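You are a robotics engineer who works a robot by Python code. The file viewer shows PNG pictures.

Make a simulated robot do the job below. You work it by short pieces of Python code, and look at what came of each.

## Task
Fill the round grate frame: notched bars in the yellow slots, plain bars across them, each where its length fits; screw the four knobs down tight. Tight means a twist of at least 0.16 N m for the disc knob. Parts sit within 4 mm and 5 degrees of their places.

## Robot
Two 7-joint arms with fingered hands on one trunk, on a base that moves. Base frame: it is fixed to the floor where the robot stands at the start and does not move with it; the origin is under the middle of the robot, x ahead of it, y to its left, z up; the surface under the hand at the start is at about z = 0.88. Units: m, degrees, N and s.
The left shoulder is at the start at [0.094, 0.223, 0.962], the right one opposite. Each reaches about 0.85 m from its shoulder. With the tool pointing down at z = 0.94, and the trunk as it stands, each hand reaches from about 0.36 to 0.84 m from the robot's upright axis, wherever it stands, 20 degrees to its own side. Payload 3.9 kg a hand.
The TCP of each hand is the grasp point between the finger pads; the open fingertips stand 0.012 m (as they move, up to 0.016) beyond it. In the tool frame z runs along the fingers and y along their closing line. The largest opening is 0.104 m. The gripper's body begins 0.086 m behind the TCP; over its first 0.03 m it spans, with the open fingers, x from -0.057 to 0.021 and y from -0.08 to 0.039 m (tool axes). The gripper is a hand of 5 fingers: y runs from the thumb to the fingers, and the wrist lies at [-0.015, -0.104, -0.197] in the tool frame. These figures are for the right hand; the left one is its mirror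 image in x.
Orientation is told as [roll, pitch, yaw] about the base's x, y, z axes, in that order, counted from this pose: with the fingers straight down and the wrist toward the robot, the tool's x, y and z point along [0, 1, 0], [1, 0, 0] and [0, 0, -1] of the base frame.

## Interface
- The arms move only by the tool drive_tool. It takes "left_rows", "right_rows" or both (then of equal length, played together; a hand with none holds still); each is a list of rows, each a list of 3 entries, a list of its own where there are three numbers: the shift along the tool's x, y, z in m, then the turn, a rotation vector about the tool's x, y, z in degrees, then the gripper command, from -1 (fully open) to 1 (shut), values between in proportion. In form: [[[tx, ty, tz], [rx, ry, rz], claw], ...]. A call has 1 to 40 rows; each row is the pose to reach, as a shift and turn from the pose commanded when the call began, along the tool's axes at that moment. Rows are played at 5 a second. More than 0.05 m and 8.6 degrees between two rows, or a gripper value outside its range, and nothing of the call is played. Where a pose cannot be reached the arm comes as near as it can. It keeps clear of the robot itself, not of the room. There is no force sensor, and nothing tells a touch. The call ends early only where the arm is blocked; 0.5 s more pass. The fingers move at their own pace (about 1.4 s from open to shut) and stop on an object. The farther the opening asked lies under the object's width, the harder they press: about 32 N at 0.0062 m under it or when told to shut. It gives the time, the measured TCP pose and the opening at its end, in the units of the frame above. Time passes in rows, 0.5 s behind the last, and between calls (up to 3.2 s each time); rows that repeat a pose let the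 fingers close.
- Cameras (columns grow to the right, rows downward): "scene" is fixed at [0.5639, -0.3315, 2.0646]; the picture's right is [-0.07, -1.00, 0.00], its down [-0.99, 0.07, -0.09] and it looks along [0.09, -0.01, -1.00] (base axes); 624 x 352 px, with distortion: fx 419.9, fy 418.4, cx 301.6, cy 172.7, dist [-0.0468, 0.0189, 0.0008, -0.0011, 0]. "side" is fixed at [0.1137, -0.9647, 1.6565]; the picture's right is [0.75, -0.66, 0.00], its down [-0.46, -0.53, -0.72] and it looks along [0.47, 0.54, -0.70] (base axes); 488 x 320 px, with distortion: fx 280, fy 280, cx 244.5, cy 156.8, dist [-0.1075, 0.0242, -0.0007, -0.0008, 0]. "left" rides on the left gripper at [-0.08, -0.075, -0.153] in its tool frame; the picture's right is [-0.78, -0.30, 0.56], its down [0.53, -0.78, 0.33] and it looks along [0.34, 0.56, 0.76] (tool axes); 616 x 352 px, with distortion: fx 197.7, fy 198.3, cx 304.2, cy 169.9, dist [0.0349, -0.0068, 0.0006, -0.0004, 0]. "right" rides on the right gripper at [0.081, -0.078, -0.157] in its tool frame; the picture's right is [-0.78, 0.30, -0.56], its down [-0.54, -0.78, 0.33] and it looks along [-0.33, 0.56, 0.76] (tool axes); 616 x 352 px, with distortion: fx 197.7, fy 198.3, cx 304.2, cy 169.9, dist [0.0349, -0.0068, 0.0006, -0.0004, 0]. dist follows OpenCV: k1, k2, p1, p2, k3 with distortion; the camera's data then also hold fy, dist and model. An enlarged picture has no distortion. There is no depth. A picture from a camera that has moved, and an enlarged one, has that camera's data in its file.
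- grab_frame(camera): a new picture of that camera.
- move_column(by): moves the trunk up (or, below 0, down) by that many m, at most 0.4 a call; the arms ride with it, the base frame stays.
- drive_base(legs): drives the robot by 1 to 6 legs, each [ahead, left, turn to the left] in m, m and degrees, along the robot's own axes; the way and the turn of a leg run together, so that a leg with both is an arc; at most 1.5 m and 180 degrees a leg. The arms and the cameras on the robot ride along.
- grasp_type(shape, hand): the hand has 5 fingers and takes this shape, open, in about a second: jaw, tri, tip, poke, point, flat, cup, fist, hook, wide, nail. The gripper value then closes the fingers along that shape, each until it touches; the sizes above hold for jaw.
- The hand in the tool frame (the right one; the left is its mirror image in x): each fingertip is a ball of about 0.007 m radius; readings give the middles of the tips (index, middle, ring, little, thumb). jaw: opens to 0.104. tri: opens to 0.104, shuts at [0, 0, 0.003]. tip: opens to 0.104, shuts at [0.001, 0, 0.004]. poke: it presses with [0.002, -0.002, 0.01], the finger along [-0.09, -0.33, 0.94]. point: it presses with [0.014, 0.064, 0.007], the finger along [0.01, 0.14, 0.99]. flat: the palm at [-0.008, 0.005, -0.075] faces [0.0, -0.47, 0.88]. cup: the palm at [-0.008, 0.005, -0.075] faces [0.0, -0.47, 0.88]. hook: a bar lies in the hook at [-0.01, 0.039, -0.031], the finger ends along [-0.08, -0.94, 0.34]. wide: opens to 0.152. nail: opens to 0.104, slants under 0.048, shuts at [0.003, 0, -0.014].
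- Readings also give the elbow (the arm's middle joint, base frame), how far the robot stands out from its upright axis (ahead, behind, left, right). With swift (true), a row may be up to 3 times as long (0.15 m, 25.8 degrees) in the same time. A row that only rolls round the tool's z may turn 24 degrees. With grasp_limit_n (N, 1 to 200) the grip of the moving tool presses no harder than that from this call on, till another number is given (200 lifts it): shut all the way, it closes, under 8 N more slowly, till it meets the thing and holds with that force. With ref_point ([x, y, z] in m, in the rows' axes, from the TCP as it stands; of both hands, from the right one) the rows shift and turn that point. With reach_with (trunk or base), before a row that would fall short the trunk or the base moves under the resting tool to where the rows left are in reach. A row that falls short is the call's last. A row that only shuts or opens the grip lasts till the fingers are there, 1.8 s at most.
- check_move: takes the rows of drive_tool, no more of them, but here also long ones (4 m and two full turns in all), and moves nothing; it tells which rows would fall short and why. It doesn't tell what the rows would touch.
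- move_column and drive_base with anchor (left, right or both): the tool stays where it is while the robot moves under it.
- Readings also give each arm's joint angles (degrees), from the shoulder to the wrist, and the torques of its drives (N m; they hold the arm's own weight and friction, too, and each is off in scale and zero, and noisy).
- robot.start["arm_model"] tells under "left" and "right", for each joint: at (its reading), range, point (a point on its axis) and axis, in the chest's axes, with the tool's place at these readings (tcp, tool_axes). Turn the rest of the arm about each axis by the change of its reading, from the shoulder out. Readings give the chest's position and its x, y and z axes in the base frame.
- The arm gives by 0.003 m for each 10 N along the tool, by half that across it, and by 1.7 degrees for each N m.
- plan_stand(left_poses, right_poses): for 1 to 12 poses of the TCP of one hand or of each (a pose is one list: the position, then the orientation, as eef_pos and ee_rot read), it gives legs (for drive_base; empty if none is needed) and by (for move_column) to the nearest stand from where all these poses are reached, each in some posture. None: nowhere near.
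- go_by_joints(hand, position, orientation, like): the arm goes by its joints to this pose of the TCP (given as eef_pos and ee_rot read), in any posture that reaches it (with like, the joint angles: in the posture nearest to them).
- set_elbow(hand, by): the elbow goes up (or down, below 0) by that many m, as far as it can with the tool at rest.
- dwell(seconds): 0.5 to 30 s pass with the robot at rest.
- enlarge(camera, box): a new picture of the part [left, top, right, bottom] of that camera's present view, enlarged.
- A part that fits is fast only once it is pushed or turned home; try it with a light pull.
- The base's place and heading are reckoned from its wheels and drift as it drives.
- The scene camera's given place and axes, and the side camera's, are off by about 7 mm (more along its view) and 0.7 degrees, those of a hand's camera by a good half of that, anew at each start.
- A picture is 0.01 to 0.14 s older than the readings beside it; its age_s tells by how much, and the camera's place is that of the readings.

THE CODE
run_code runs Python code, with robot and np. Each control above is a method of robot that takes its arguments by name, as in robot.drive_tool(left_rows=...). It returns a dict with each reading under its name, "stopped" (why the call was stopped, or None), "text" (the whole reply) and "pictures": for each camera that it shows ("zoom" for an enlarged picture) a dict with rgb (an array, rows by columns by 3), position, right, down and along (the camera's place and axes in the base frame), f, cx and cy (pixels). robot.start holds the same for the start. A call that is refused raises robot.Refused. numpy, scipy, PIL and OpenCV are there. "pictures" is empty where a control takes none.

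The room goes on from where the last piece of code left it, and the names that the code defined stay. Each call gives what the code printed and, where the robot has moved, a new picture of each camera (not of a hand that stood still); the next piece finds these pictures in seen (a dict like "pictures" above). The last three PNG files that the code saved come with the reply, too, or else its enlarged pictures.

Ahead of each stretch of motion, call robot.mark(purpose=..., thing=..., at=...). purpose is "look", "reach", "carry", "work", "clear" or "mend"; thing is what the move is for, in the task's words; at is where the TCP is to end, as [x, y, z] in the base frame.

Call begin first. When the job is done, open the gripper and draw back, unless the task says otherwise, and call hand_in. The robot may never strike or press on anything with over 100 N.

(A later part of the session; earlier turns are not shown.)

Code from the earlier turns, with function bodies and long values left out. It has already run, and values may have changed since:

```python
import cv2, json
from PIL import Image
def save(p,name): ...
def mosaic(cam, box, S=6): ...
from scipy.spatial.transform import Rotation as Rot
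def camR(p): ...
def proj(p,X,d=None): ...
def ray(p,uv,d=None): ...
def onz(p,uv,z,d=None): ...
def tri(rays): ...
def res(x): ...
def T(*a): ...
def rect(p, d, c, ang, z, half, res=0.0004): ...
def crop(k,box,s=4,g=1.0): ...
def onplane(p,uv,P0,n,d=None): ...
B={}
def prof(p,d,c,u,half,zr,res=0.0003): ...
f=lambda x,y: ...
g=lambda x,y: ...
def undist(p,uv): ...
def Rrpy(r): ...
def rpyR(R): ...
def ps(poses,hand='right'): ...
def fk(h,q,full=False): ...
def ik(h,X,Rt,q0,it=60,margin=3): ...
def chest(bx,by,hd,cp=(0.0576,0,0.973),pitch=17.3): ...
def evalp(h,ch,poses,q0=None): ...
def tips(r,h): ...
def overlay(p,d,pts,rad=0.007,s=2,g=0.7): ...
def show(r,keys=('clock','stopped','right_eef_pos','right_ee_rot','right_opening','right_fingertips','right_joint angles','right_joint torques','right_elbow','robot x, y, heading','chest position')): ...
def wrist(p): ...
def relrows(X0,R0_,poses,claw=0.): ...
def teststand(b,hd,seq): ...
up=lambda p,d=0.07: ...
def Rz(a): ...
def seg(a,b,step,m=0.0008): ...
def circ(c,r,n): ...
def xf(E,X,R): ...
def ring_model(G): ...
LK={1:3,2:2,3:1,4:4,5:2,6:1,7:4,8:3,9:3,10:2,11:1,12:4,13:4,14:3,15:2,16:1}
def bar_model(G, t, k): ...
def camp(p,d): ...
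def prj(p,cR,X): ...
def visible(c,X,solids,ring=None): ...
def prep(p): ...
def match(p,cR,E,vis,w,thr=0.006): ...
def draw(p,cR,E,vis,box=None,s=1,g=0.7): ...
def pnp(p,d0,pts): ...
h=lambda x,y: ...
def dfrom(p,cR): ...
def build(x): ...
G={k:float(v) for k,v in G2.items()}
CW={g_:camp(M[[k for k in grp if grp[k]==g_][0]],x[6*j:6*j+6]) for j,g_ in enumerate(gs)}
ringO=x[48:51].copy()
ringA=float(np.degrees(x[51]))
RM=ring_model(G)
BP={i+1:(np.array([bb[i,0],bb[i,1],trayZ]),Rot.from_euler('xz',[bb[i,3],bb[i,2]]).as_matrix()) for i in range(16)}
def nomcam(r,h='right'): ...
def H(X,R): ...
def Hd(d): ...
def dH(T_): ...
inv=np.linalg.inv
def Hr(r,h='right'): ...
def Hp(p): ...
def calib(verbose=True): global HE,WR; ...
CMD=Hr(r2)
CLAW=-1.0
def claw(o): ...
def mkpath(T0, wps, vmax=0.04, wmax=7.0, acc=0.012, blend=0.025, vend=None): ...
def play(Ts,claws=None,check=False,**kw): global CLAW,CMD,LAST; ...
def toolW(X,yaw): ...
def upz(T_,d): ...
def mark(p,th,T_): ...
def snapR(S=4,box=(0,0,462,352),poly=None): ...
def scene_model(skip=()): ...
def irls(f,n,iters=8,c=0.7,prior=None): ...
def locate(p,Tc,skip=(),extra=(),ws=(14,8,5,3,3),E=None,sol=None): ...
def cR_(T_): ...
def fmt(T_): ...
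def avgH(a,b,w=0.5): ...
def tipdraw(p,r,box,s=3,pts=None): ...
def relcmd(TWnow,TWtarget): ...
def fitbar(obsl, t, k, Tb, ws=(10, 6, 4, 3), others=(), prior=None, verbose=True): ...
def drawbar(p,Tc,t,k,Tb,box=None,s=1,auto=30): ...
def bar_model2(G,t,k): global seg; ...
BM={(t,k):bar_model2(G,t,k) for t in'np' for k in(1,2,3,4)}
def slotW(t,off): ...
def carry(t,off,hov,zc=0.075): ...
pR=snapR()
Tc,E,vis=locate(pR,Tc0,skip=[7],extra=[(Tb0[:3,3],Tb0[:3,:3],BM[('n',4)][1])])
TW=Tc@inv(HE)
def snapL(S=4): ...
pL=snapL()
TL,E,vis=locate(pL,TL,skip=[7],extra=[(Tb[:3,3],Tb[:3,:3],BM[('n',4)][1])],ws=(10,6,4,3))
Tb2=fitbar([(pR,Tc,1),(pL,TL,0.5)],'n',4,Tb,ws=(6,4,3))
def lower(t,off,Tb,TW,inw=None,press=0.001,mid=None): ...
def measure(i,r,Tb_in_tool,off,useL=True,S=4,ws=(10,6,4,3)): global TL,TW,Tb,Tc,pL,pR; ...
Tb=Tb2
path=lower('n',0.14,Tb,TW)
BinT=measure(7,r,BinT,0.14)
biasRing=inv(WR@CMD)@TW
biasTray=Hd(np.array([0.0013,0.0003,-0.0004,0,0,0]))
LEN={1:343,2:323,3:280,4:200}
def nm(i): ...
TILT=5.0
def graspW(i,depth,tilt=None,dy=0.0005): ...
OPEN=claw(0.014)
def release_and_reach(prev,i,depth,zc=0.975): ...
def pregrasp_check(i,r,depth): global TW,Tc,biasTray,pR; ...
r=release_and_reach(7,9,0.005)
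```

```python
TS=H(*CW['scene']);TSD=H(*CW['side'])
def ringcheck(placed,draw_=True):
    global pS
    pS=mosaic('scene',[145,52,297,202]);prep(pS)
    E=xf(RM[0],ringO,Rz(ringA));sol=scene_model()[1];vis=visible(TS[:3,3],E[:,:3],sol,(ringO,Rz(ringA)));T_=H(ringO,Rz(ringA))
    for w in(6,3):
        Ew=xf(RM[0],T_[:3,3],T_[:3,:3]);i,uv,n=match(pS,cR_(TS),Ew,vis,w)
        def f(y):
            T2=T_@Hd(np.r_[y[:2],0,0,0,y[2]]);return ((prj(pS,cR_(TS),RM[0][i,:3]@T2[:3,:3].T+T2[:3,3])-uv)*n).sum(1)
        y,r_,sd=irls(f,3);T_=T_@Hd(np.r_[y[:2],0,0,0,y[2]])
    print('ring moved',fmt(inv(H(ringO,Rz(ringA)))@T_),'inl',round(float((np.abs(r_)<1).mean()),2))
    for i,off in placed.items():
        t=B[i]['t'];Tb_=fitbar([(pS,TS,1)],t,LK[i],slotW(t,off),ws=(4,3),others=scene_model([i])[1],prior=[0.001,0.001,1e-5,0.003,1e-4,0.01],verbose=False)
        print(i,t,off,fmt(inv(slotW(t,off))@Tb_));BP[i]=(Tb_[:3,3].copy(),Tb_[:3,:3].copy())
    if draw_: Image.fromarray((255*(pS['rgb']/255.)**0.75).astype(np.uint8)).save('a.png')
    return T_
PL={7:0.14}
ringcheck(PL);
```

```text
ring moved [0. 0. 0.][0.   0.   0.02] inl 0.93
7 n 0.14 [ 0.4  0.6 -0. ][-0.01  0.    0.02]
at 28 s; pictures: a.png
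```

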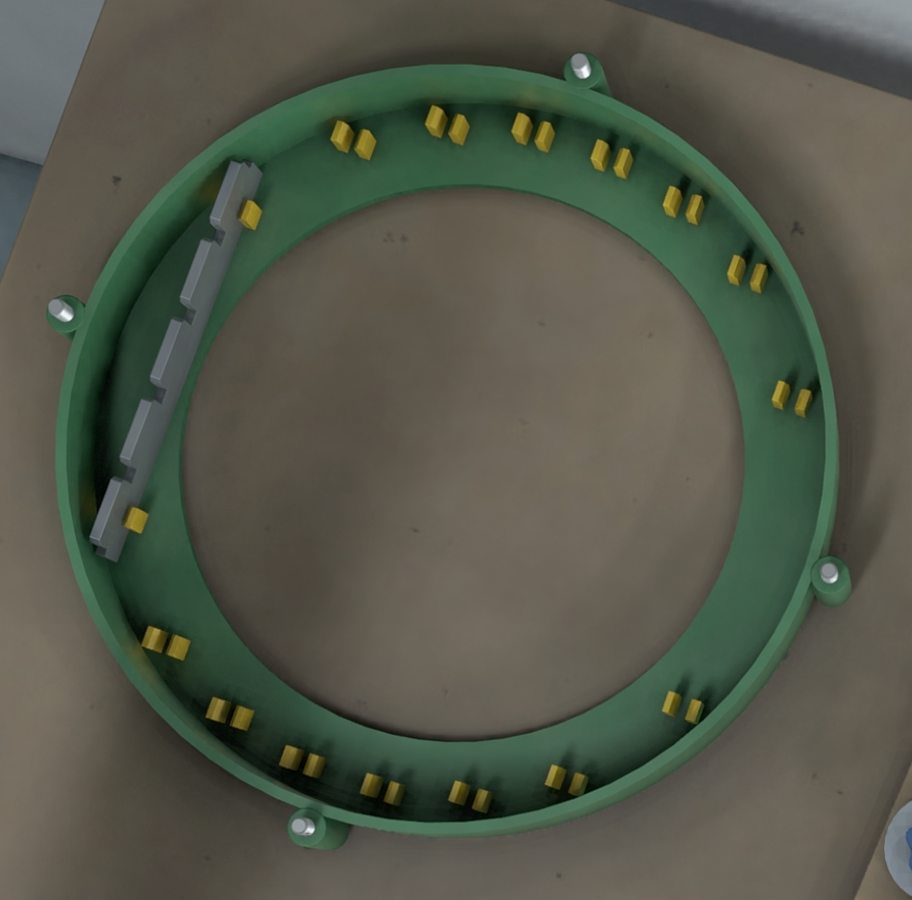

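```python
def grip_and_carry(i,off,depth,zc=0.992,hov=None):
    global BinT
    t=B[i]['t'];Gw=graspW(i,depth);Tg=relcmd(TW,Gw)
    BinT=inv(Gw)@H(BP[i][0],Rz(np.degrees(np.arctan2(BP[i][1][1,0],BP[i][1][0,0]))))@SLIP[t]
    if hov is None: hov=0.049 if t=='n' else 0.032
    Th=inv(WR)@upz(slotW(t,off),hov)@inv(BinT)@inv(biasRing)
    T1=Tg.copy();T1[2,3]=zc;T2=Th.copy();T2[2,3]=zc
    path=mkpath(Tg,[T1,T2,Th],blend=[(0.03,0.05),(0.05,0.025)],vmax=0.04,acc=0.010)
    tx=robot.check_move(right_rows=relrows(CMD[:3,3],CMD[:3,:3],[(T_[:3,3],T_[:3,:3]) for T_ in [Tg]+path]))['text']
    if not tx.startswith('every row'): raise Exception(tx)
    mark('reach',nm(i),Tg)
    if np.linalg.norm(Tg[:3,3]-CMD[:3,3])>0.0008: play([Tg,Tg],[CLAW,1.0])
    else: play([CMD.copy()],1.0)
    mark('carry',nm(i),Th)
    return play(path)
SLIP={'n':np.eye(4),'p':np.eye(4)}
def mini(im,name='a.png',w=800):
    s=min(1,w/max(im.shape[:2]));Image.fromarray(cv2.resize(im,None,fx=s,fy=s,interpolation=cv2.INTER_AREA)).save(name)
r=grip_and_carry(9,0.10,0.005)
BinT=measure(9,r,BinT,0.10)
print('bar in tool',BinT[:3,3]*1e3,fmt(H(np.zeros(3),BinT[:3,:3]@np.diag([-1,1,-1]))))
mini(drawbar(pR,Tc,'n',3,Tb,auto=60))
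```

```text
t 29.4 n 2 stop None err [ 2.9  2.7 -0.3] [ 0.04 -0.15  0.26] open 0.0 q [105, 140, -92, 94, 123, -86, -78] elb z 1.084
t 35.0 n 22 stop None err [ 0.3  1.8 -3.8] [ 0.12  0.04 -0.12] open 0.0001 q [91, 50, -81, 70, 99, -55, -20] elb z 1.1266
  locate n 273 inl 0.89 med 0.33
dev tool [0.  0.1 0.5][-0.01 -0.21 -0.01]
  fitbar  n197 inl0.87 sd [0.04 0.05 0.09] [0.11 0.05 0.03]
  locate n 575 inl 0.82 med 0.19
  R only [-0.3  0.4 49.9][-2.85 -0.46 -0.97]
  fitbar  n197 inl0.84 n276 inl0.82 sd [0.03 0.04 0.07] [0.09 0.04 0.02]
slip [-0.2 -0.7  0.4][-2.63 -0.59 -1.39]
bar vs slot [-0.3  0.4 49.9][-2.74 -0.46 -0.97]
bar in tool [ 0.1543 -3.0898 25.9129] [0. 0. 0.][ 7.63 -0.65  1.36]
at 35 s; pictures: scene, right, side, a.png
```

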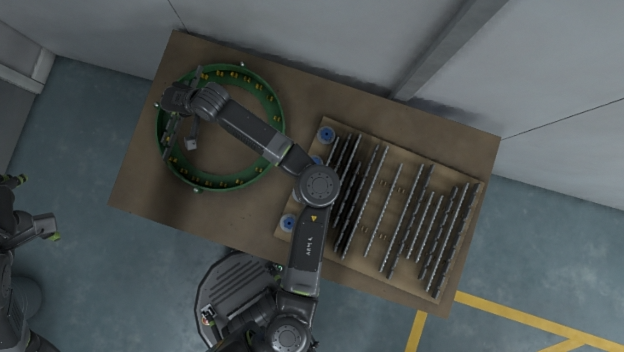

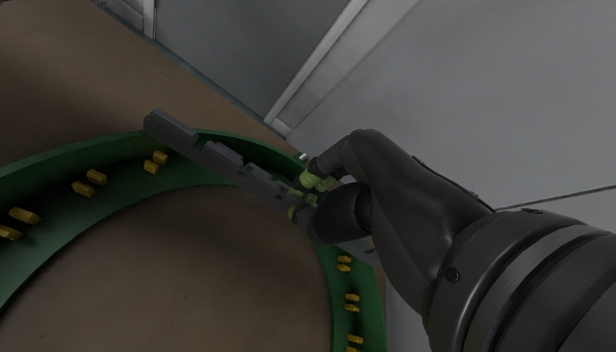

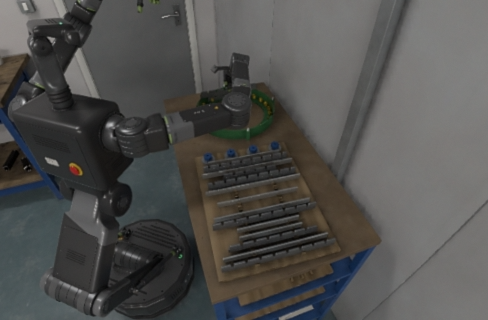

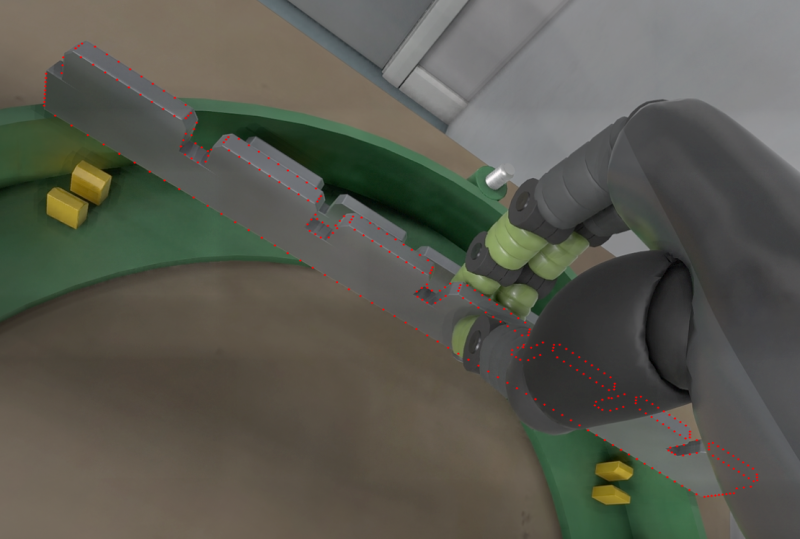

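```python
def do_lower(i,off,**kw):
    global BinT,r
    path=lower(B[i]['t'],off,Tb,TW,**kw);mark('carry',nm(i),path[-1])
    r=play(path)
    BinT=measure(i,r,BinT,off)
    print('bar in tool',BinT[:3,3]*1e3,fmt(H(np.zeros(3),BinT[:3,:3]@np.diag([-1,1,-1]))),'bias',fmt(inv(WR@CMD)@TW))
    mini(drawbar(pR,Tc,B[i]['t'],LK[i],Tb,auto=60))
do_lower(9,0.10)
```

```text
t 37.3 n 9 stop None err [ 1.   2.5 -4.1] [-0.33 -0.18 -0.11] open 0.0004 q [85, 51, -81, 71, 102, -47, -25] elb z 1.1003
  locate n 269 inl 0.86 med 0.39
dev tool [-1.2  0.1  0.3][ 0.07 -0.14  0.09]
  fitbar  n186 inl0.73 sd [0.04 0.07 0.1 ] [0.12 0.06 0.03]
  locate n 645 inl 0.81 med 0.22
  R only [0.6 0.5 0. ][-0.36 -0.03 -0.01]
  fitbar  n186 inl0.73 n250 inl0.88 sd [0.03 0.05 0.08] [0.1  0.05 0.02]
slip [ 0.2 -0.2  0.4][-0.74  0.13  0.15]
bar vs slot [0.6 0.5 0. ][-0.36  0.01  0.01]
bar in tool [-0.0207 -3.2223 25.5183] [0. 0. 0.][ 8.37 -0.5   1.22] bias [-0.2  2.5 -3.8][-0.27 -0.32 -0.01]
at 37 s; pictures: scene, right, side, a.png
```

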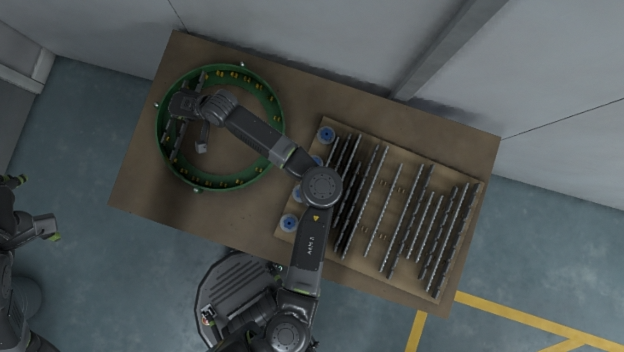

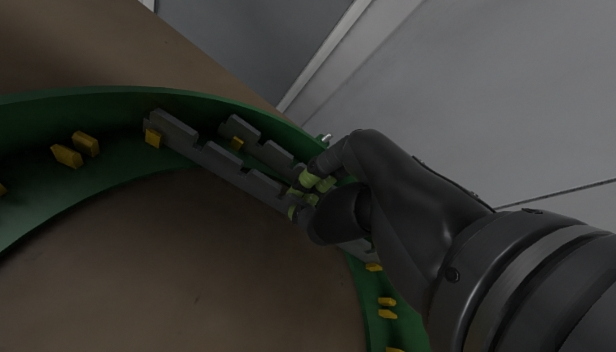

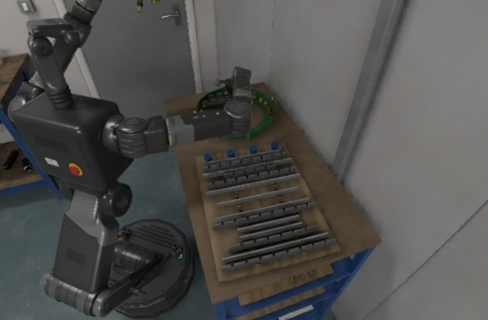

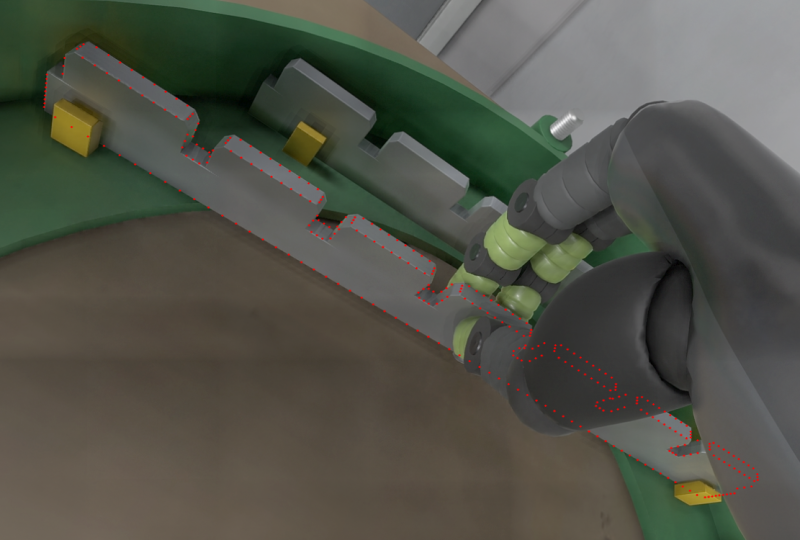

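```python
def placed(i,off):
    global biasRing
    BP[i]=(Tb[:3,3].copy(),Tb[:3,:3].copy());PL[i]=off
placed(9,0.10);biasRing=Hd(np.array([0.0003,0.0017,-0.003,0,-0.003,0]))
def lower(t,off,Tb,TW,inw=None,press=0.001,adj=None):
    S_=slotW(t,off);BinT_=inv(TW)@Tb
    if inw is None: inw={14:0.0025,10:0.002,6:0.0015,2:0.0}[int(round(abs(off)*100))]
    d=-np.sign(off)*inw*(Rz(ringA)@([0,1,0] if t=='n' else [1,0,0]))
    adj=np.array(ADJ[t] if adj is None else adj);z0=Tb[2,3]-S_[2,3]
    def at(z,k=0):
        T_=upz(S_,z);T_[:3,3]+=k*d+Rz(ringA)@np.r_[adj,0]*min(1,(z0-z)/z0*1.3);return relcmd(TW,T_@inv(BinT_))
    if t=='n': zs=[(0.046,1),(0.041,1),(0.034,0.8),(0.026,0.2),(0.020,0),(0.015,0),(0.009,0),(0.003,0),(-press,0)]
    else: zs=[(0.028,1),(0.024,1),(0.020,0.5),(0.016,0),(0.013,0),(0.009,0),(0.003,0),(-press,0)]
    return [at(*a) for a in zs]
ADJ={'n':[-0.0002,-0.0004],'p':[0,0]}
TILT=6.0
SLIP['n']=Hd(np.array([0,-0.0005,0.0003,np.radians(-2),np.radians(-0.5),np.radians(-0.6)]))
def pv(): mini((255*(pR['rgb']/255.)**0.7).astype(np.uint8)[300:850,500:1150],w=500)
r=release_and_reach(9,2,0.005)
pregrasp_check(2,r,0.005);pv()
```

```text
t 38.6 n 1 stop None err [ 1.9  2.2 -1.7] [-0.13 -0.18 -0.1 ] open 0.0147 q [85, 51, -81, 71, 102, -47, -25] elb z 1.0974
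t 43.0 n 17 stop None err [ 0.2  1.8 -2.1] [-0.22 -0.08 -0.09] open 0.0146 q [94, 125, -94, 114, 122, -57, -55] elb z 1.1282
  locate n 2033 inl 0.83 med 0.42
tool vs target [-1.7  0.4 -1. ][ 0.07  0.04 -0.04] tips [[0.0082, 0.0139, 0.0037], [-0.0086, 0.0145, 0.0045], [0.0, -0.0155, 0.003]]
bias [ 0.4  1.6 -1.4][-0.08 -0.1  -0.11]
  fitbar  n233 inl0.80 sd [0.04 0.08 0.11] [0.13 0.06 0.03]
bar moved [ 0.1 -0.3 -0.1][-0.76 -0.24 -0.15]
at 43 s; pictures: scene, right, side, a.png
```

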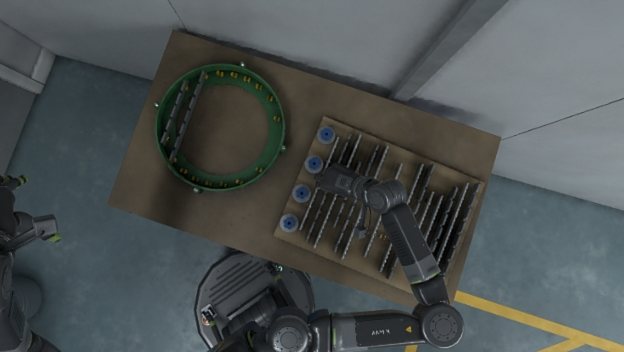

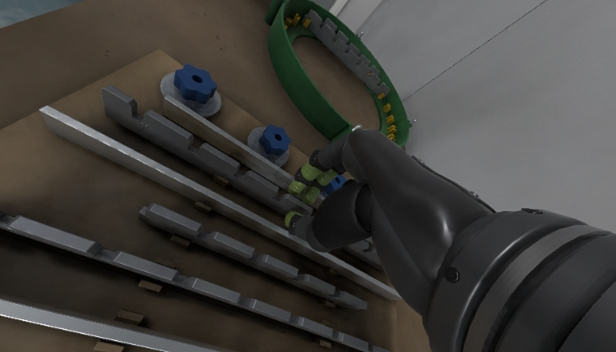

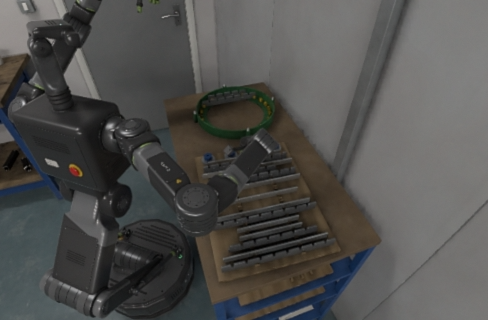

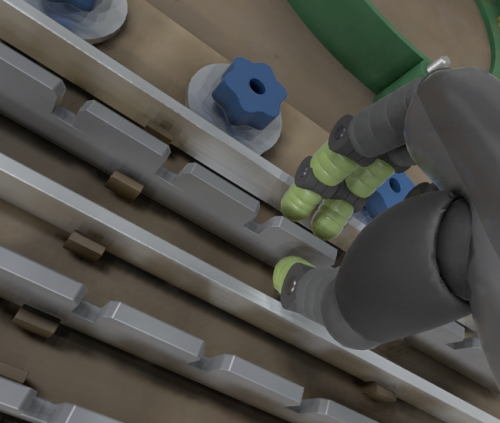

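```python
def hover(i,off,depth,**kw):
    global r,BinT
    r=grip_and_carry(i,off,depth,**kw)
    BinT=measure(i,r,BinT,off,ws=(14,8,5,3))
    print('bar in tool',BinT[:3,3]*1e3,fmt(H(np.zeros(3),BinT[:3,:3]@np.diag([-1,1,-1]))),'bias',fmt(inv(WR@CMD)@TW))
    mini(drawbar(pR,Tc,B[i]['t'],LK[i],Tb,auto=60))
hover(2,0.06,0.005)
```

```text
t 44.7 n 2 stop None err [ 0.2  0.9 -0.1] [-0.05  0.06 -0.12] open 0.0 q [94, 125, -95, 114, 122, -56, -55] elb z 1.1281
t 49.0 n 16 stop None err [-0.7  1.1 -1.9] [ 0.12 -0.05  0.25] open 0.0 q [88, 58, -78, 79, 100, -53, -20] elb z 1.114
  locate n 476 inl 0.85 med 0.33
dev tool [-0.7 -0.3  0.4][-0.01 -0.23  0.06]
  fitbar  n223 inl0.70 sd [0.04 0.07 0.1 ] [0.11 0.05 0.03]
  locate n 938 inl 0.85 med 0.19
  R only [ 2.6 -0.7 48.4][-0.76 -0.22  0.49]
  fitbar  n224 inl0.70 n297 inl0.87 sd [0.03 0.04 0.07] [0.09 0.04 0.02]
slip [0.8 0.3 0.7][-0.6  -0.15  0.82]
bar vs slot [ 2.5 -0.5 48.1][-0.71 -0.21  0.5 ]
bar in tool [-0.8191 -3.1543 25.2641] [0. 0. 0.][ 8.6  -0.62 -0.25] bias [-1.4  0.8 -1.5][ 0.11 -0.28  0.31]
at 49 s; pictures: scene, right, side, a.png
```

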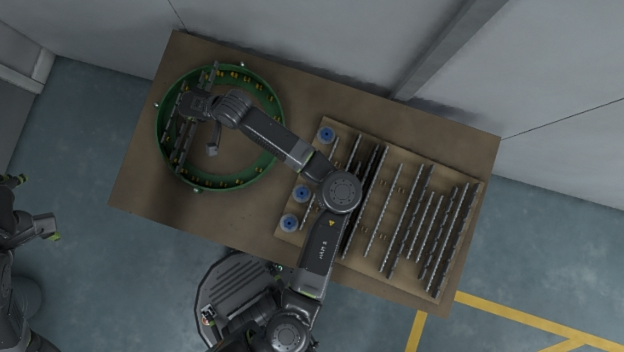

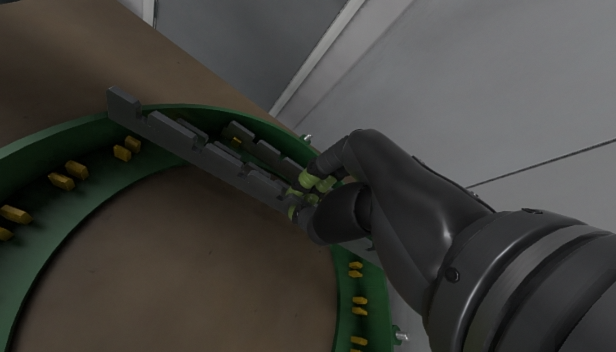

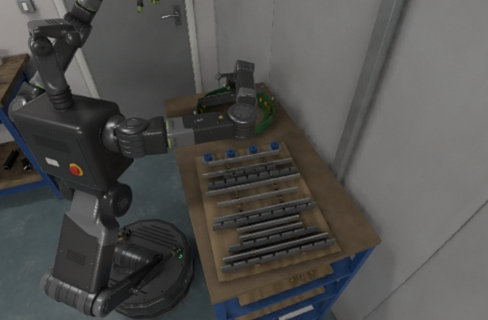

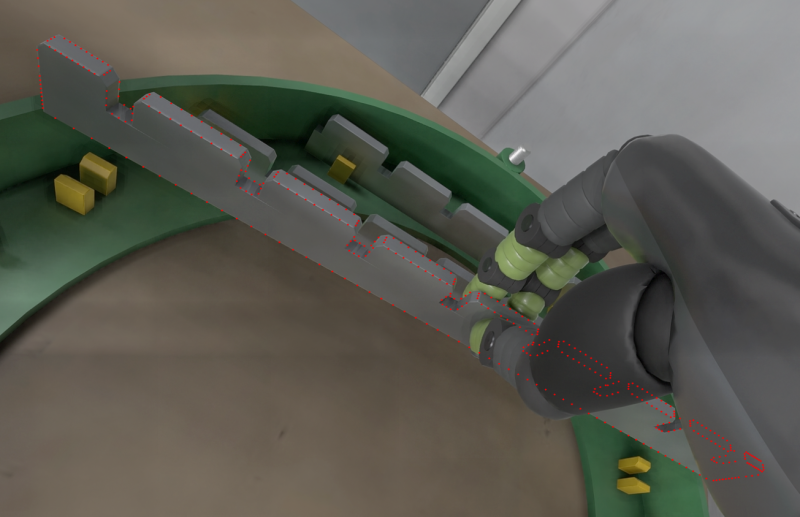

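```python
do_lower(2,0.06)
```

```text
t 51.2 n 9 stop None err [ 0.4  0.7 -1.8] [-0.16  0.21 -0.28] open 0.0 q [82, 59, -78, 80, 100, -47, -22] elb z 1.089
  locate n 448 inl 0.81 med 0.38
dev tool [-0.3  1.1 -0.4][ 0.04 -0.17  0.12]
  fitbar  n222 inl0.73 sd [0.04 0.07 0.1 ] [0.11 0.05 0.03]
  locate n 1021 inl 0.85 med 0.22
  R only [-1.7  0.4  0.2][0.04 0.03 0.01]
  fitbar  n223 inl0.73 n264 inl0.76 sd [0.03 0.04 0.07] [0.09 0.04 0.02]
slip [ 0.2 -0.2  0.3][-0.18 -0.25 -0.51]
bar vs slot [-1.8  0.5  0.2][ 0.05  0.   -0.  ]
bar in tool [-0.9796 -3.2998 24.953 ] [0. 0. 0.][ 8.78 -0.91  0.24] bias [ 0.1  1.8 -2.2][-0.12  0.04 -0.16]
at 51 s; pictures: scene, right, side, a.png
```

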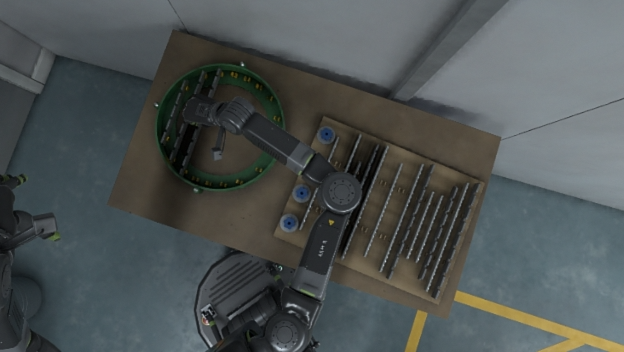

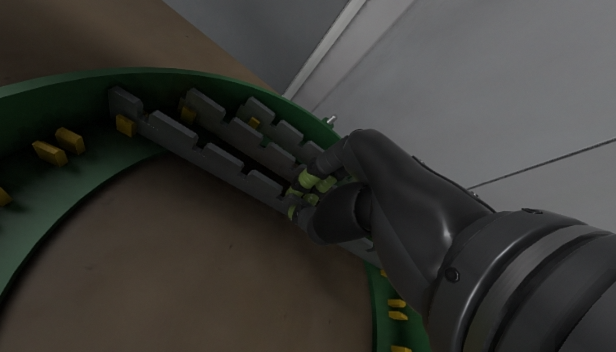

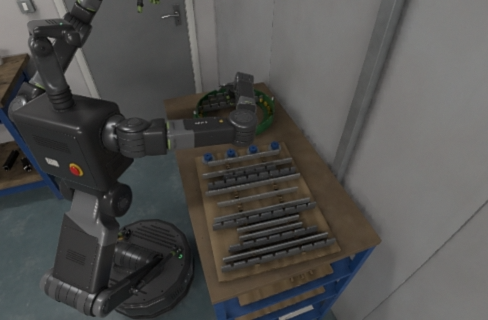

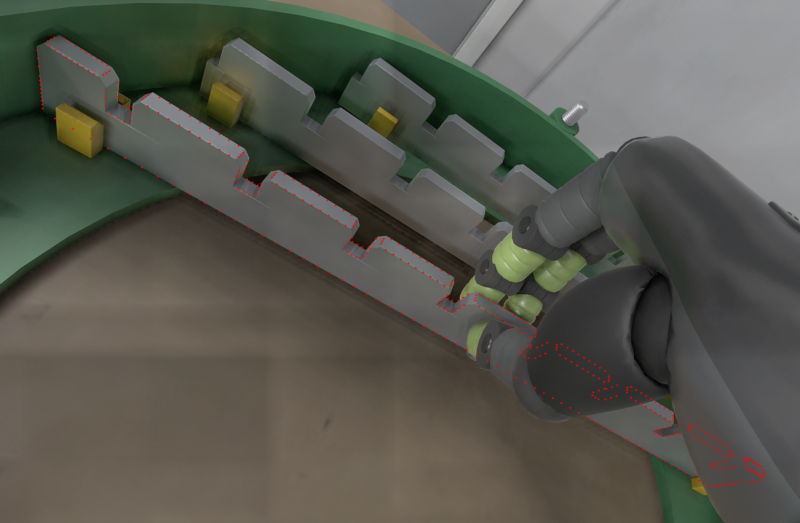

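```python
def nudge(i,off,d,n=2):
    global r,BinT
    dv=inv(WR)[:3,:3]@Rz(ringA)@np.array(d);path=[]
    for k in range(n): T_=CMD.copy();T_[:3,3]+=dv*(k+1)/n;path.append(T_)
    mark('carry',nm(i),path[-1]);r=play(path)
    BinT=measure(i,r,BinT,off,useL=False);mini(drawbar(pR,Tc,B[i]['t'],LK[i],Tb,auto=60),w=400)
nudge(2,0.06,[0.0025,-0.0003,0.0007])
```

```text
t 51.8 n 2 stop None err [ 2.   1.7 -1.1] [-0.16  0.2  -0.19] open 0.0 q [82, 59, -78, 80, 100, -47, -22] elb z 1.0911
  locate n 458 inl 0.79 med 0.34
dev tool [-1.2  0.  -0.4][ 0.03 -0.14  0.06]
  fitbar  n222 inl0.74 sd [0.04 0.07 0.1 ] [0.11 0.05 0.03]
slip [ 0.2 -0.1  0.1][ 0.09 -0.01  0.18]
bar vs slot [0.2 0.1 0.2][0.15 0.02 0.14]
at 52 s; pictures: scene, side, a.png
```

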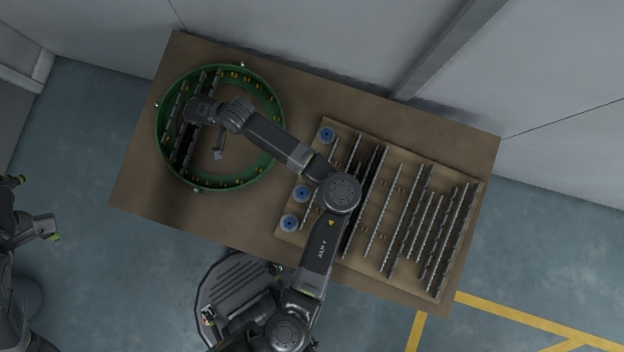

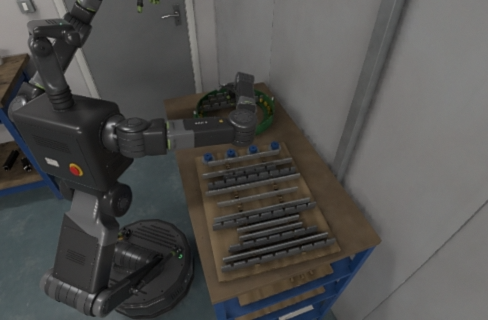

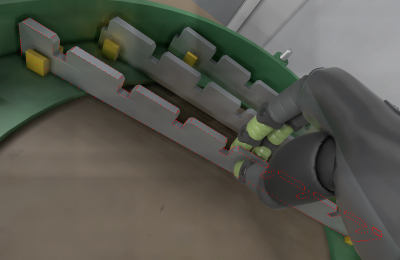

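```python
placed(2,0.06)
biasRing=Hd(np.array([0.0,0.0016,-0.0022,np.radians(-0.1),np.radians(-0.15),0]))
ADJ['n']=[0.0002,-0.0001]
def do_lower(i,off,wb=0.6,**kw):
    global BinT,r
    TWe=WR@CMD@avgH(inv(WR@CMD)@TW,biasRing,wb)
    path=lower(B[i]['t'],off,TWe@BinT,TWe,**kw);mark('carry',nm(i),path[-1])
    r=play(path)
    BinT=measure(i,r,BinT,off,useL=False)
    print('bar in tool',BinT[:3,3]*1e3,fmt(H(np.zeros(3),BinT[:3,:3]@np.diag([-1,1,-1]))),'bias',fmt(inv(WR@CMD)@TW))
    mini(drawbar(pR,Tc,B[i]['t'],LK[i],Tb,auto=60))
SLIP['n']=Hd(np.array([0.0004,-0.0004,0.0006,np.radians(-2.4),np.radians(-0.5),np.radians(-0.3)]))
biasTray=Hd(np.array([0.0028,0.0019,-0.0004,np.radians(-0.2),np.radians(-0.2),np.radians(-0.1)]))
r=release_and_reach(2,11,0.005)
pregrasp_check(11,r,0.005);pv()
```

```text
t 53.3 n 1 stop None err [ 1.   0.7 -1.5] [-0.06  0.21 -0.28] open 0.0147 q [82, 58, -78, 79, 100, -47, -23] elb z 1.0911
t 58.9 n 22 stop None err [ 2.9 -1.2 -0.2] [ 0.02 -0.04 -0.2 ] open 0.0154 q [98, 140, -93, 83, 130, -89, -90] elb z 1.1116
  locate n 3173 inl 0.8 med 0.43
tool vs target [ 0.1 -1.9  0.1][ 0.24 -0.04 -0.1 ] tips [[0.0096, 0.0133, 0.0048], [-0.0083, 0.0141, 0.0034], [0.0002, -0.015, 0.0034]]
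bias [ 2.9  0.  -0.3][ 0.04 -0.24 -0.2 ]
  fitbar  n224 inl0.89 sd [0.05 0.08 0.13] [0.13 0.06 0.03]
bar moved [-0.1 -0.2 -0.2][-0.64 -0.17 -0.13]
at 59 s; pictures: scene, right, side, a.png
```

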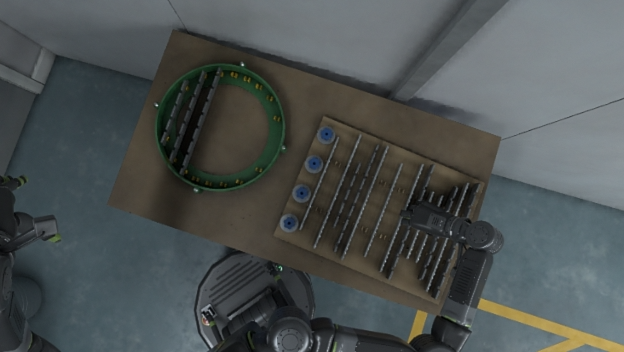

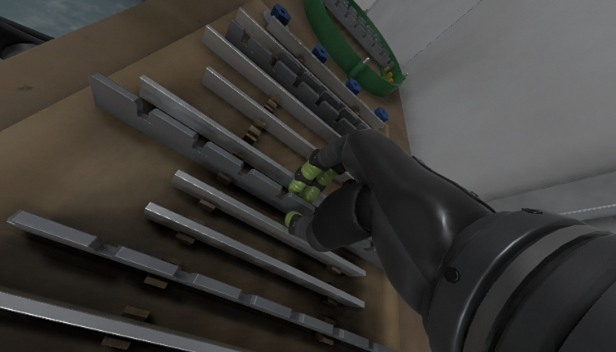

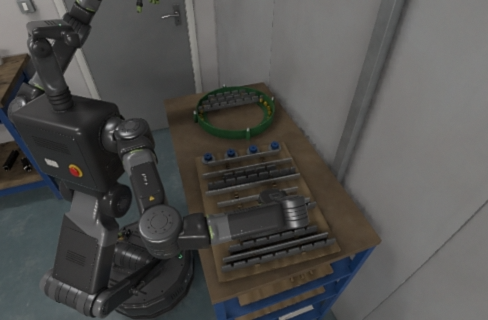

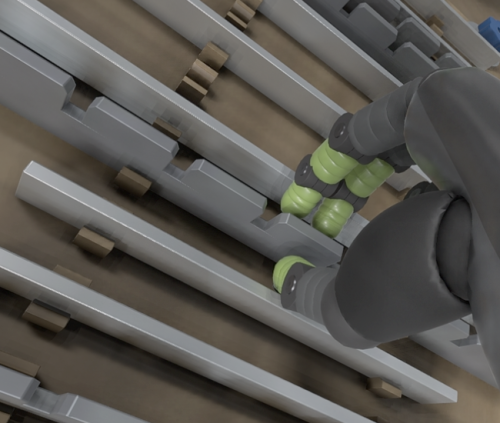

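```python
hover(11,0.02,0.005)
```

```text
t 60.2 n 2 stop None err [ 2.8  0.6 -0.7] [-0.23  0.09  0.  ] open 0.0031 q [99, 140, -93, 83, 130, -89, -90] elb z 1.1094
t 65.8 n 22 stop None err [ 3.4 -0.1 -1.9] [ 0.12  0.11 -0.05] open 0.0008 q [82, 65, -71, 87, 99, -54, -20] elb z 1.1036
  locate n 705 inl 0.78 med 0.44
dev tool [-0.5  1.2 -0.6][-0.12 -0.25  0.  ]
  fitbar  n83 inl0.46 sd [0.08 0.14 0.15] [0.27 0.1  0.07]
  locate n 1369 inl 0.82 med 0.32
  R only [-2.8 -0.9 47. ][-2.38  1.17  0.78]
  fitbar  n87 inl0.49 n115 inl0.50 sd [0.06 0.1  0.1 ] [0.21 0.06 0.03]
slip [-0.1 -0.1 -2.4][-2.21  1.04  0.66]
bar vs slot [-3.  -0.7 46.8][-2.31  1.05  0.71]
bar in tool [-0.2992 -3.7265 28.0011] [0. 0. 0.][10.61  0.58 -0.3 ] bias [ 2.9  1.1 -2.4][ 0.   -0.14 -0.05]
at 66 s; pictures: scene, right, side, a.png
```

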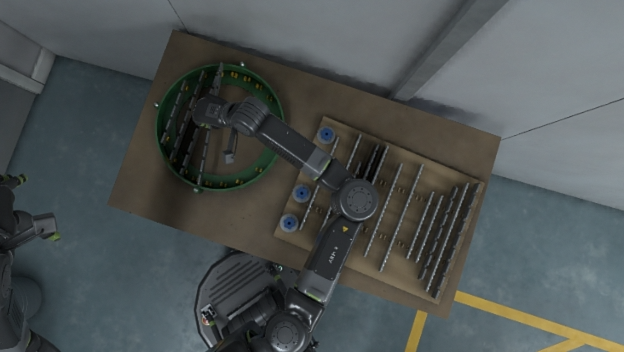

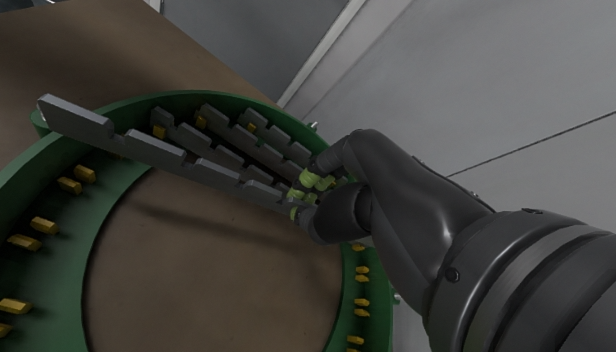

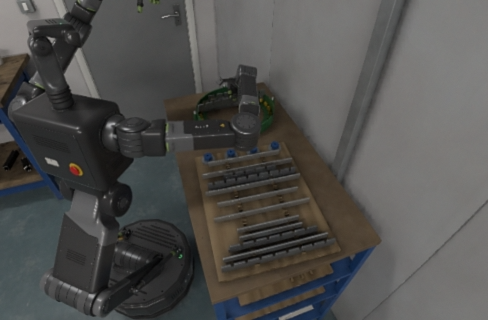

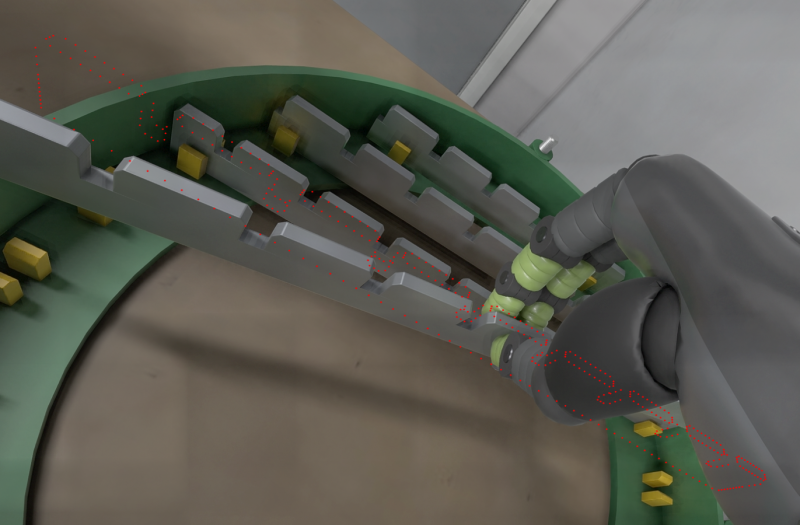

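```python
def score(obsl,t,k,Tb):
    m=BM[(t,k)];Ew=xf(m[0],Tb[:3,3],Tb[:3,:3]);s=0
    for p,Tc_,_ in obsl:
        vis=visible(Tc_[:3,3],Ew[:,:3],[(Tb[:3,3],Tb[:3,:3],m[1])]);i,uv,n=match(p,cR_(Tc_),Ew,vis,3)
        if len(i): s+=(np.abs(((prj(p,cR_(Tc_),Ew[i,:3])-uv)*n).sum(1))<1).sum()
    return s
def widefit(obsl,t,k,Tb0,pitches=range(-20,21,2),yaws=range(-8,9,2),rolls=(0,)):
    Hh=(G['hn'] if t=='n' else G['hp'])-0.008;pv_=H([0,0,Hh],np.eye(3));out=[]
    for a in pitches:
        for b in yaws:
            for c in rolls:
                T_=Tb0@pv_@Hd(np.r_[0,0,0,np.radians([c,a,b])])@inv(pv_)
                try: T_=fitbar(obsl[:1],t,k,T_,ws=(14,7,4),verbose=False)
                except Exception: continue
                out.append((score(obsl,t,k,T_),a,b,T_))
    out.sort(key=lambda z:-z[0])
    for o in out[:4]: print(o[:3],fmt(inv(Tb0)@o[3]))
    return out[0][3]
Tb=widefit([(pR,Tc,1),(pL,TL,.5)],'n',1,TW@inv(graspW(11,0.005))@H(*BP[11])@SLIP['n'])
Tb=fitbar([(pR,Tc,1),(pL,TL,0.5)],'n',1,Tb,ws=(6,4,3))
print('bar vs slot',fmt(inv(slotW('n',0.02))@Tb));show(r,('right_fingertips',))
mini(drawbar(pR,Tc,'n',1,Tb,auto=60));mini(drawbar(pL,TL,'n',1,Tb,auto=60,s=1.5),'b.png',1000)
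```

```text
(np.int64(212), -2, 8) [ 1.9 -0.   1.1][1.61 0.02 9.24]
(np.int64(162), -4, 8) [ 1.5  0.2 -0.1][ 1.05 -1.8   8.21]
(np.int64(162), 2, 8) [ 1.1 -1.4  3.1][-7.28  0.15  9.62]
(np.int64(154), -6, 6) [ 2.8 -1.   2. ][ 0.98 -4.64  6.6 ]
  fitbar  n167 inl0.66 n201 inl0.51 sd [0.04 0.06 0.1 ] [0.11 0.05 0.02]
bar vs slot [-1.  -0.6 50.2][2.04 0.13 9.37]
right_fingertips [[0.0071, 0.0037, 0.0019], [-0.0082, 0.0061, 0.0047], [-0.0247, -0.0045, -0.0642], [-0.0376, -0.0058, -0.0703], [-0.0022, -0.0073, 0.0024]]
at 66 s; pictures: a.png, b.png
```

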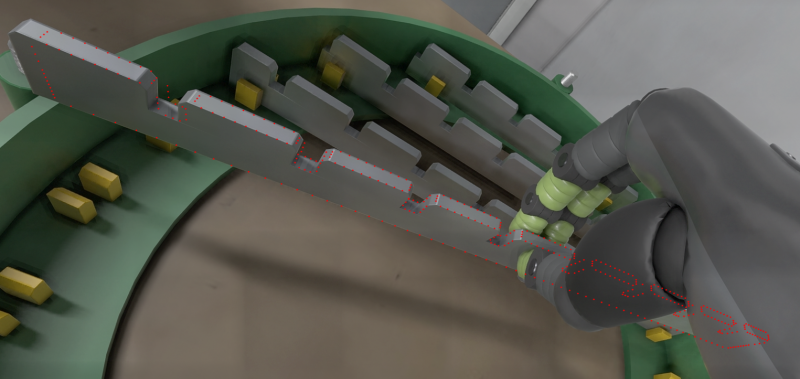

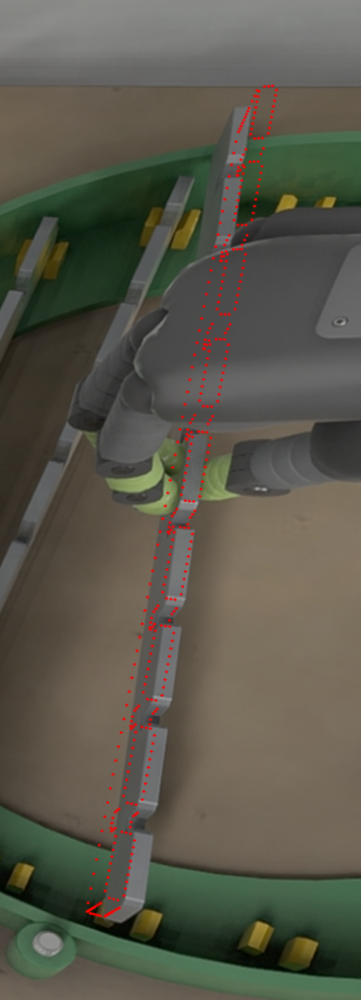

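```python
pS=mosaic('scene',[145,52,297,202]);prep(pS)
Tb=widefit([(pR,Tc,1),(pL,TL,.5),(pS,TS,.5)],'n',1,Tb,pitches=(-2,0,2,4),yaws=(1,2,3,4))
ob=[(pR,Tc,1),(pL,TL,0.6),(pS,TS,0.6)]
Tb=fitbar(ob,'n',1,Tb,ws=(10,6,4,3))
print('bar vs slot',fmt(inv(slotW('n',0.02))@Tb))
mini(drawbar(pR,Tc,'n',1,Tb,auto=60));mini(drawbar(pL,TL,'n',1,Tb,auto=60,s=1.5),'b.png',900);mini(drawbar(pS,TS,'n',1,Tb,auto=60,s=1),'c.png',900)
```

```text
(np.int64(508), 2, 1) [-1.8  0.7 -1. ][0.46 2.86 1.48]
(np.int64(507), 2, 2) [-1.8  0.7 -1. ][0.47 2.84 1.47]
(np.int64(502), 0, 1) [-1.8  0.6 -1. ][0.46 2.83 1.46]
(np.int64(476), 4, 2) [-2.1  0.6 -0.9][0.63 3.17 1.61]
  fitbar  n197 inl0.76 n318 inl0.92 n211 inl0.44 sd [0.03 0.04 0.07] [0.08 0.04 0.01]
bar vs slot [-3.1  0.  49.1][ 2.71  3.21 10.93]
at 66 s; pictures: a.png, b.png, c.png
```

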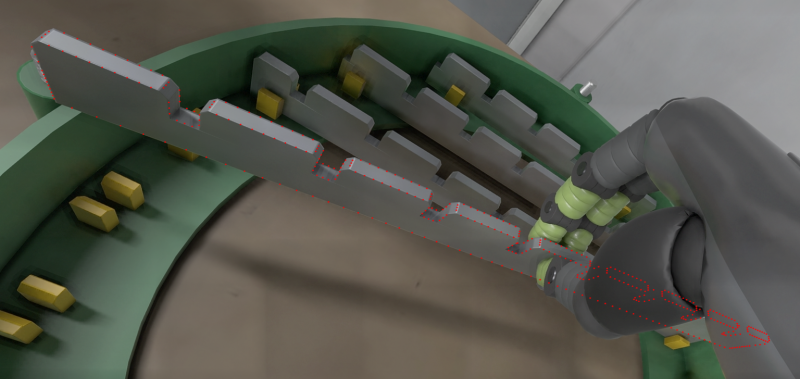

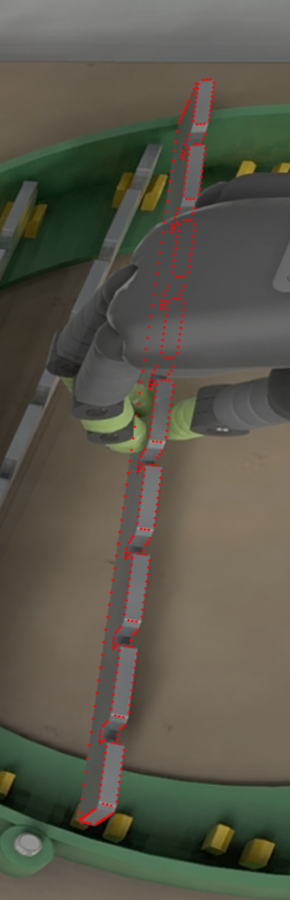

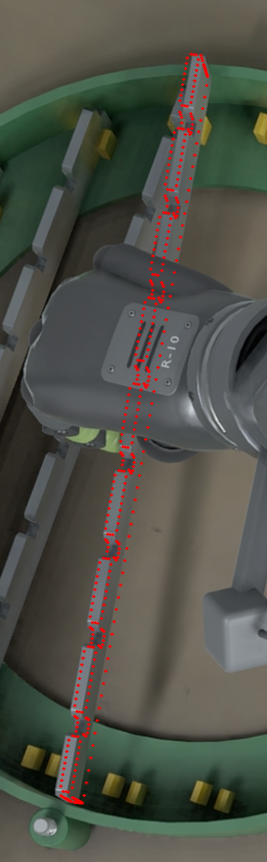

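```python
def remeasure(i,off,wide=True,scene=True):
    global pR,pL,pS,Tc,TL,TW,Tb,BinT
    t,k=B[i]['t'],LK[i];ex=[(Tb[:3,3],Tb[:3,:3],BM[(t,k)][1])]
    pR=snapR();Tc,_,_=locate(pR,Tc,skip=[i],extra=ex,ws=(8,5,3));TW=Tc@inv(HE)
    pL=snapL();TL,_,_=locate(pL,TL,skip=[i],extra=ex,ws=(8,5,3));ob=[(pR,Tc,1),(pL,TL,0.6)]
    if scene: pS=mosaic('scene',[145,52,297,202]);prep(pS);ob.append((pS,TS,0.6))
    if wide: Tb=widefit(ob,t,k,Tb,pitches=(-4,-2,0,2),yaws=range(-12,5,2))
    Tb=fitbar(ob,t,k,Tb,ws=(8,5,3),others=scene_model([i])[1]);BinT=inv(TW)@Tb
    print('bar vs slot',fmt(inv(slotW(t,off))@Tb));print('bar in tool',BinT[:3,3]*1e3,fmt(H(np.zeros(3),BinT[:3,:3]@np.diag([-1,1,-1]))),'bias',fmt(inv(WR@CMD)@TW))
    mini(drawbar(pR,Tc,t,k,Tb,auto=60))
remeasure(11,0.02)
g=robot.grab_frame(camera='right');print({k:v for k,v in g.items() if k!='pictures'})
```

```text
locate n 793 inl 0.79 med 0.42
  locate n 1369 inl 0.81 med 0.32
(np.int64(507), -2, 0) [ 0.2 -0.3  0.2][-0.48 -0.17 -0.06]
(np.int64(489), 0, 0) [ 0.1 -0.3  0.3][-0.46 -0.2  -0.08]
(np.int64(487), 2, 0) [ 0.1 -0.3  0.3][-0.43 -0.18 -0.07]
(np.int64(394), -2, -2) [ 1.  -0.9  1.5][-0.73 -1.86 -0.87]
  fitbar  n198 inl0.77 n319 inl0.90 n216 inl0.38 sd [0.03 0.04 0.07] [0.08 0.04 0.01]
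bar vs slot [-3.1 -0.  49.1][ 2.69  3.23 10.92]
bar in tool [-0.1457 -2.7177 25.8529] [0. 0. 0.][  5.61   3.45 -10.36] bias [ 2.8  1.1 -2.5][ 0.02 -0.11 -0.05]
{'stopped': None, 'text': 'taken', 'taken': ''}
at 66 s; pictures: a.png
```

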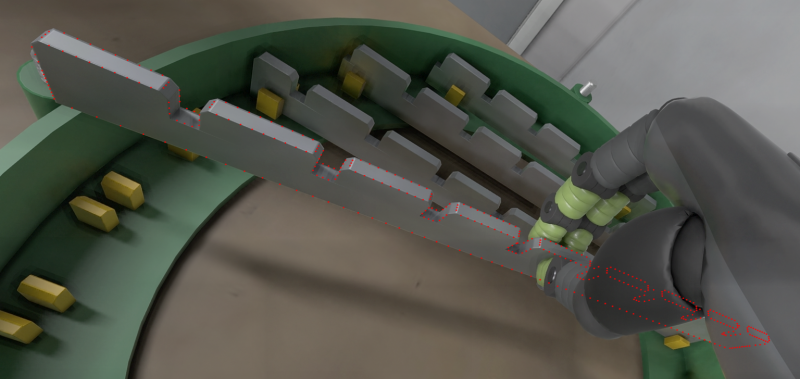

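```python
for nm_,o in (('R',(pR,Tc,1)),('L',(pL,TL,1)),('S',(pS,TS,1))):
    T_=fitbar([o],'n',1,Tb,ws=(10,6,4,3),prior=[0.001,0.001,0.0001,0.003,0.003,0.01]);print(nm_,fmt(inv(slotW('n',0.02))@T_))
for c in('scene','right','left','side'): print(c,robot.grab_frame(camera=c)['pictures'][c]['age_s'],robot.enlarge(camera=c,box=[0,0,100,57])['pictures']['zoom']['age_s'])
print(r['text'])
mini(drawbar(pS,TS,'n',1,Tb,box=(260,40,520,300),s=3),'a.png')
```

```text
fitbar  n195 inl0.83 sd [0.03 0.06 0.09] [0.08 0.05 0.03]
R [-2.9 -0.2 49.1][ 2.25  3.05 10.91]
  fitbar  n330 inl0.92 sd [0.11 0.05 0.1 ] [0.11 0.08 0.02]
L [-3.6  0.1 49.2][ 3.05  3.27 10.94]
  fitbar  n307 inl0.93 sd [0.08 0.06 0.1 ] [0.11 0.11 0.02]
S [-3.8 -0.  49.1][ 2.93  3.78 10.36]
scene 0.088 0.088
right 0.029 0.029
left 0.05 0.05
side 0.051 0.051
clock: 65.8
left_eef_pos: [0.5907, 0.1182, 1.3554]
left_ee_rot: [0.1, 0.1, 30.4]
left_opening: 0.1038
left_shape: jaw
left_fingertips: [[-0.0063, 0.0581, 0.0027], [0.0111, 0.0579, 0.004], [0.0278, 0.0606, 0.0004], [0.0435, 0.057, -0.0195], [-0.0007, -0.0594, 0.0014]]
left_joint angles: [128.8, -9.6, -45.1, 40.1, 50.9, -115.1, 39.8]
left_joint torques: [15.69, 3.5, 2.35, 0.46, -0.41, 0.67, -0.05]
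left_elbow: [0.3104, 0.1687, 1.3246]
right_eef_pos: [0.8045, -0.1124, 0.9592]
right_ee_rot: [0.7, -8.2, 66.7]
right_opening: 0.0008
right_shape: tri
right_fingertips: [[0.0071, 0.0037, 0.0019], [-0.0082, 0.0061, 0.0047], [-0.0247, -0.0045, -0.0642], [-0.0376, -0.0058, -0.0703], [-0.0022, -0.0073, 0.0024]]
right_joint angles: [82.3, 65.1, -71.3, 86.6, 98.9, -54.3, -19.7]
right_joint torques: [13.23, 2.62, 9.28, 0.89, 0.6, 1.34, 0.06]
right_elbow: [0.56, -0.4572, 1.1036]
right joints allow a turn about the tool's z of: [200.0, -90.0]
trunk travel left (down, up): [-0.249, 0.142]
robot x, y, heading: [0.1385, -0.1083, 30.4]
stands out: [0.617, 0.394, 0.283, 0.582]
chest position: [0.1368, -0.1151, 1.1342]
chest axes: [[0.86, 0.5046, -0.0759], [-0.5059, 0.8626, 0.0025], [0.0668, 0.0362, 0.9971]]
at 66 s; pictures: a.png
```

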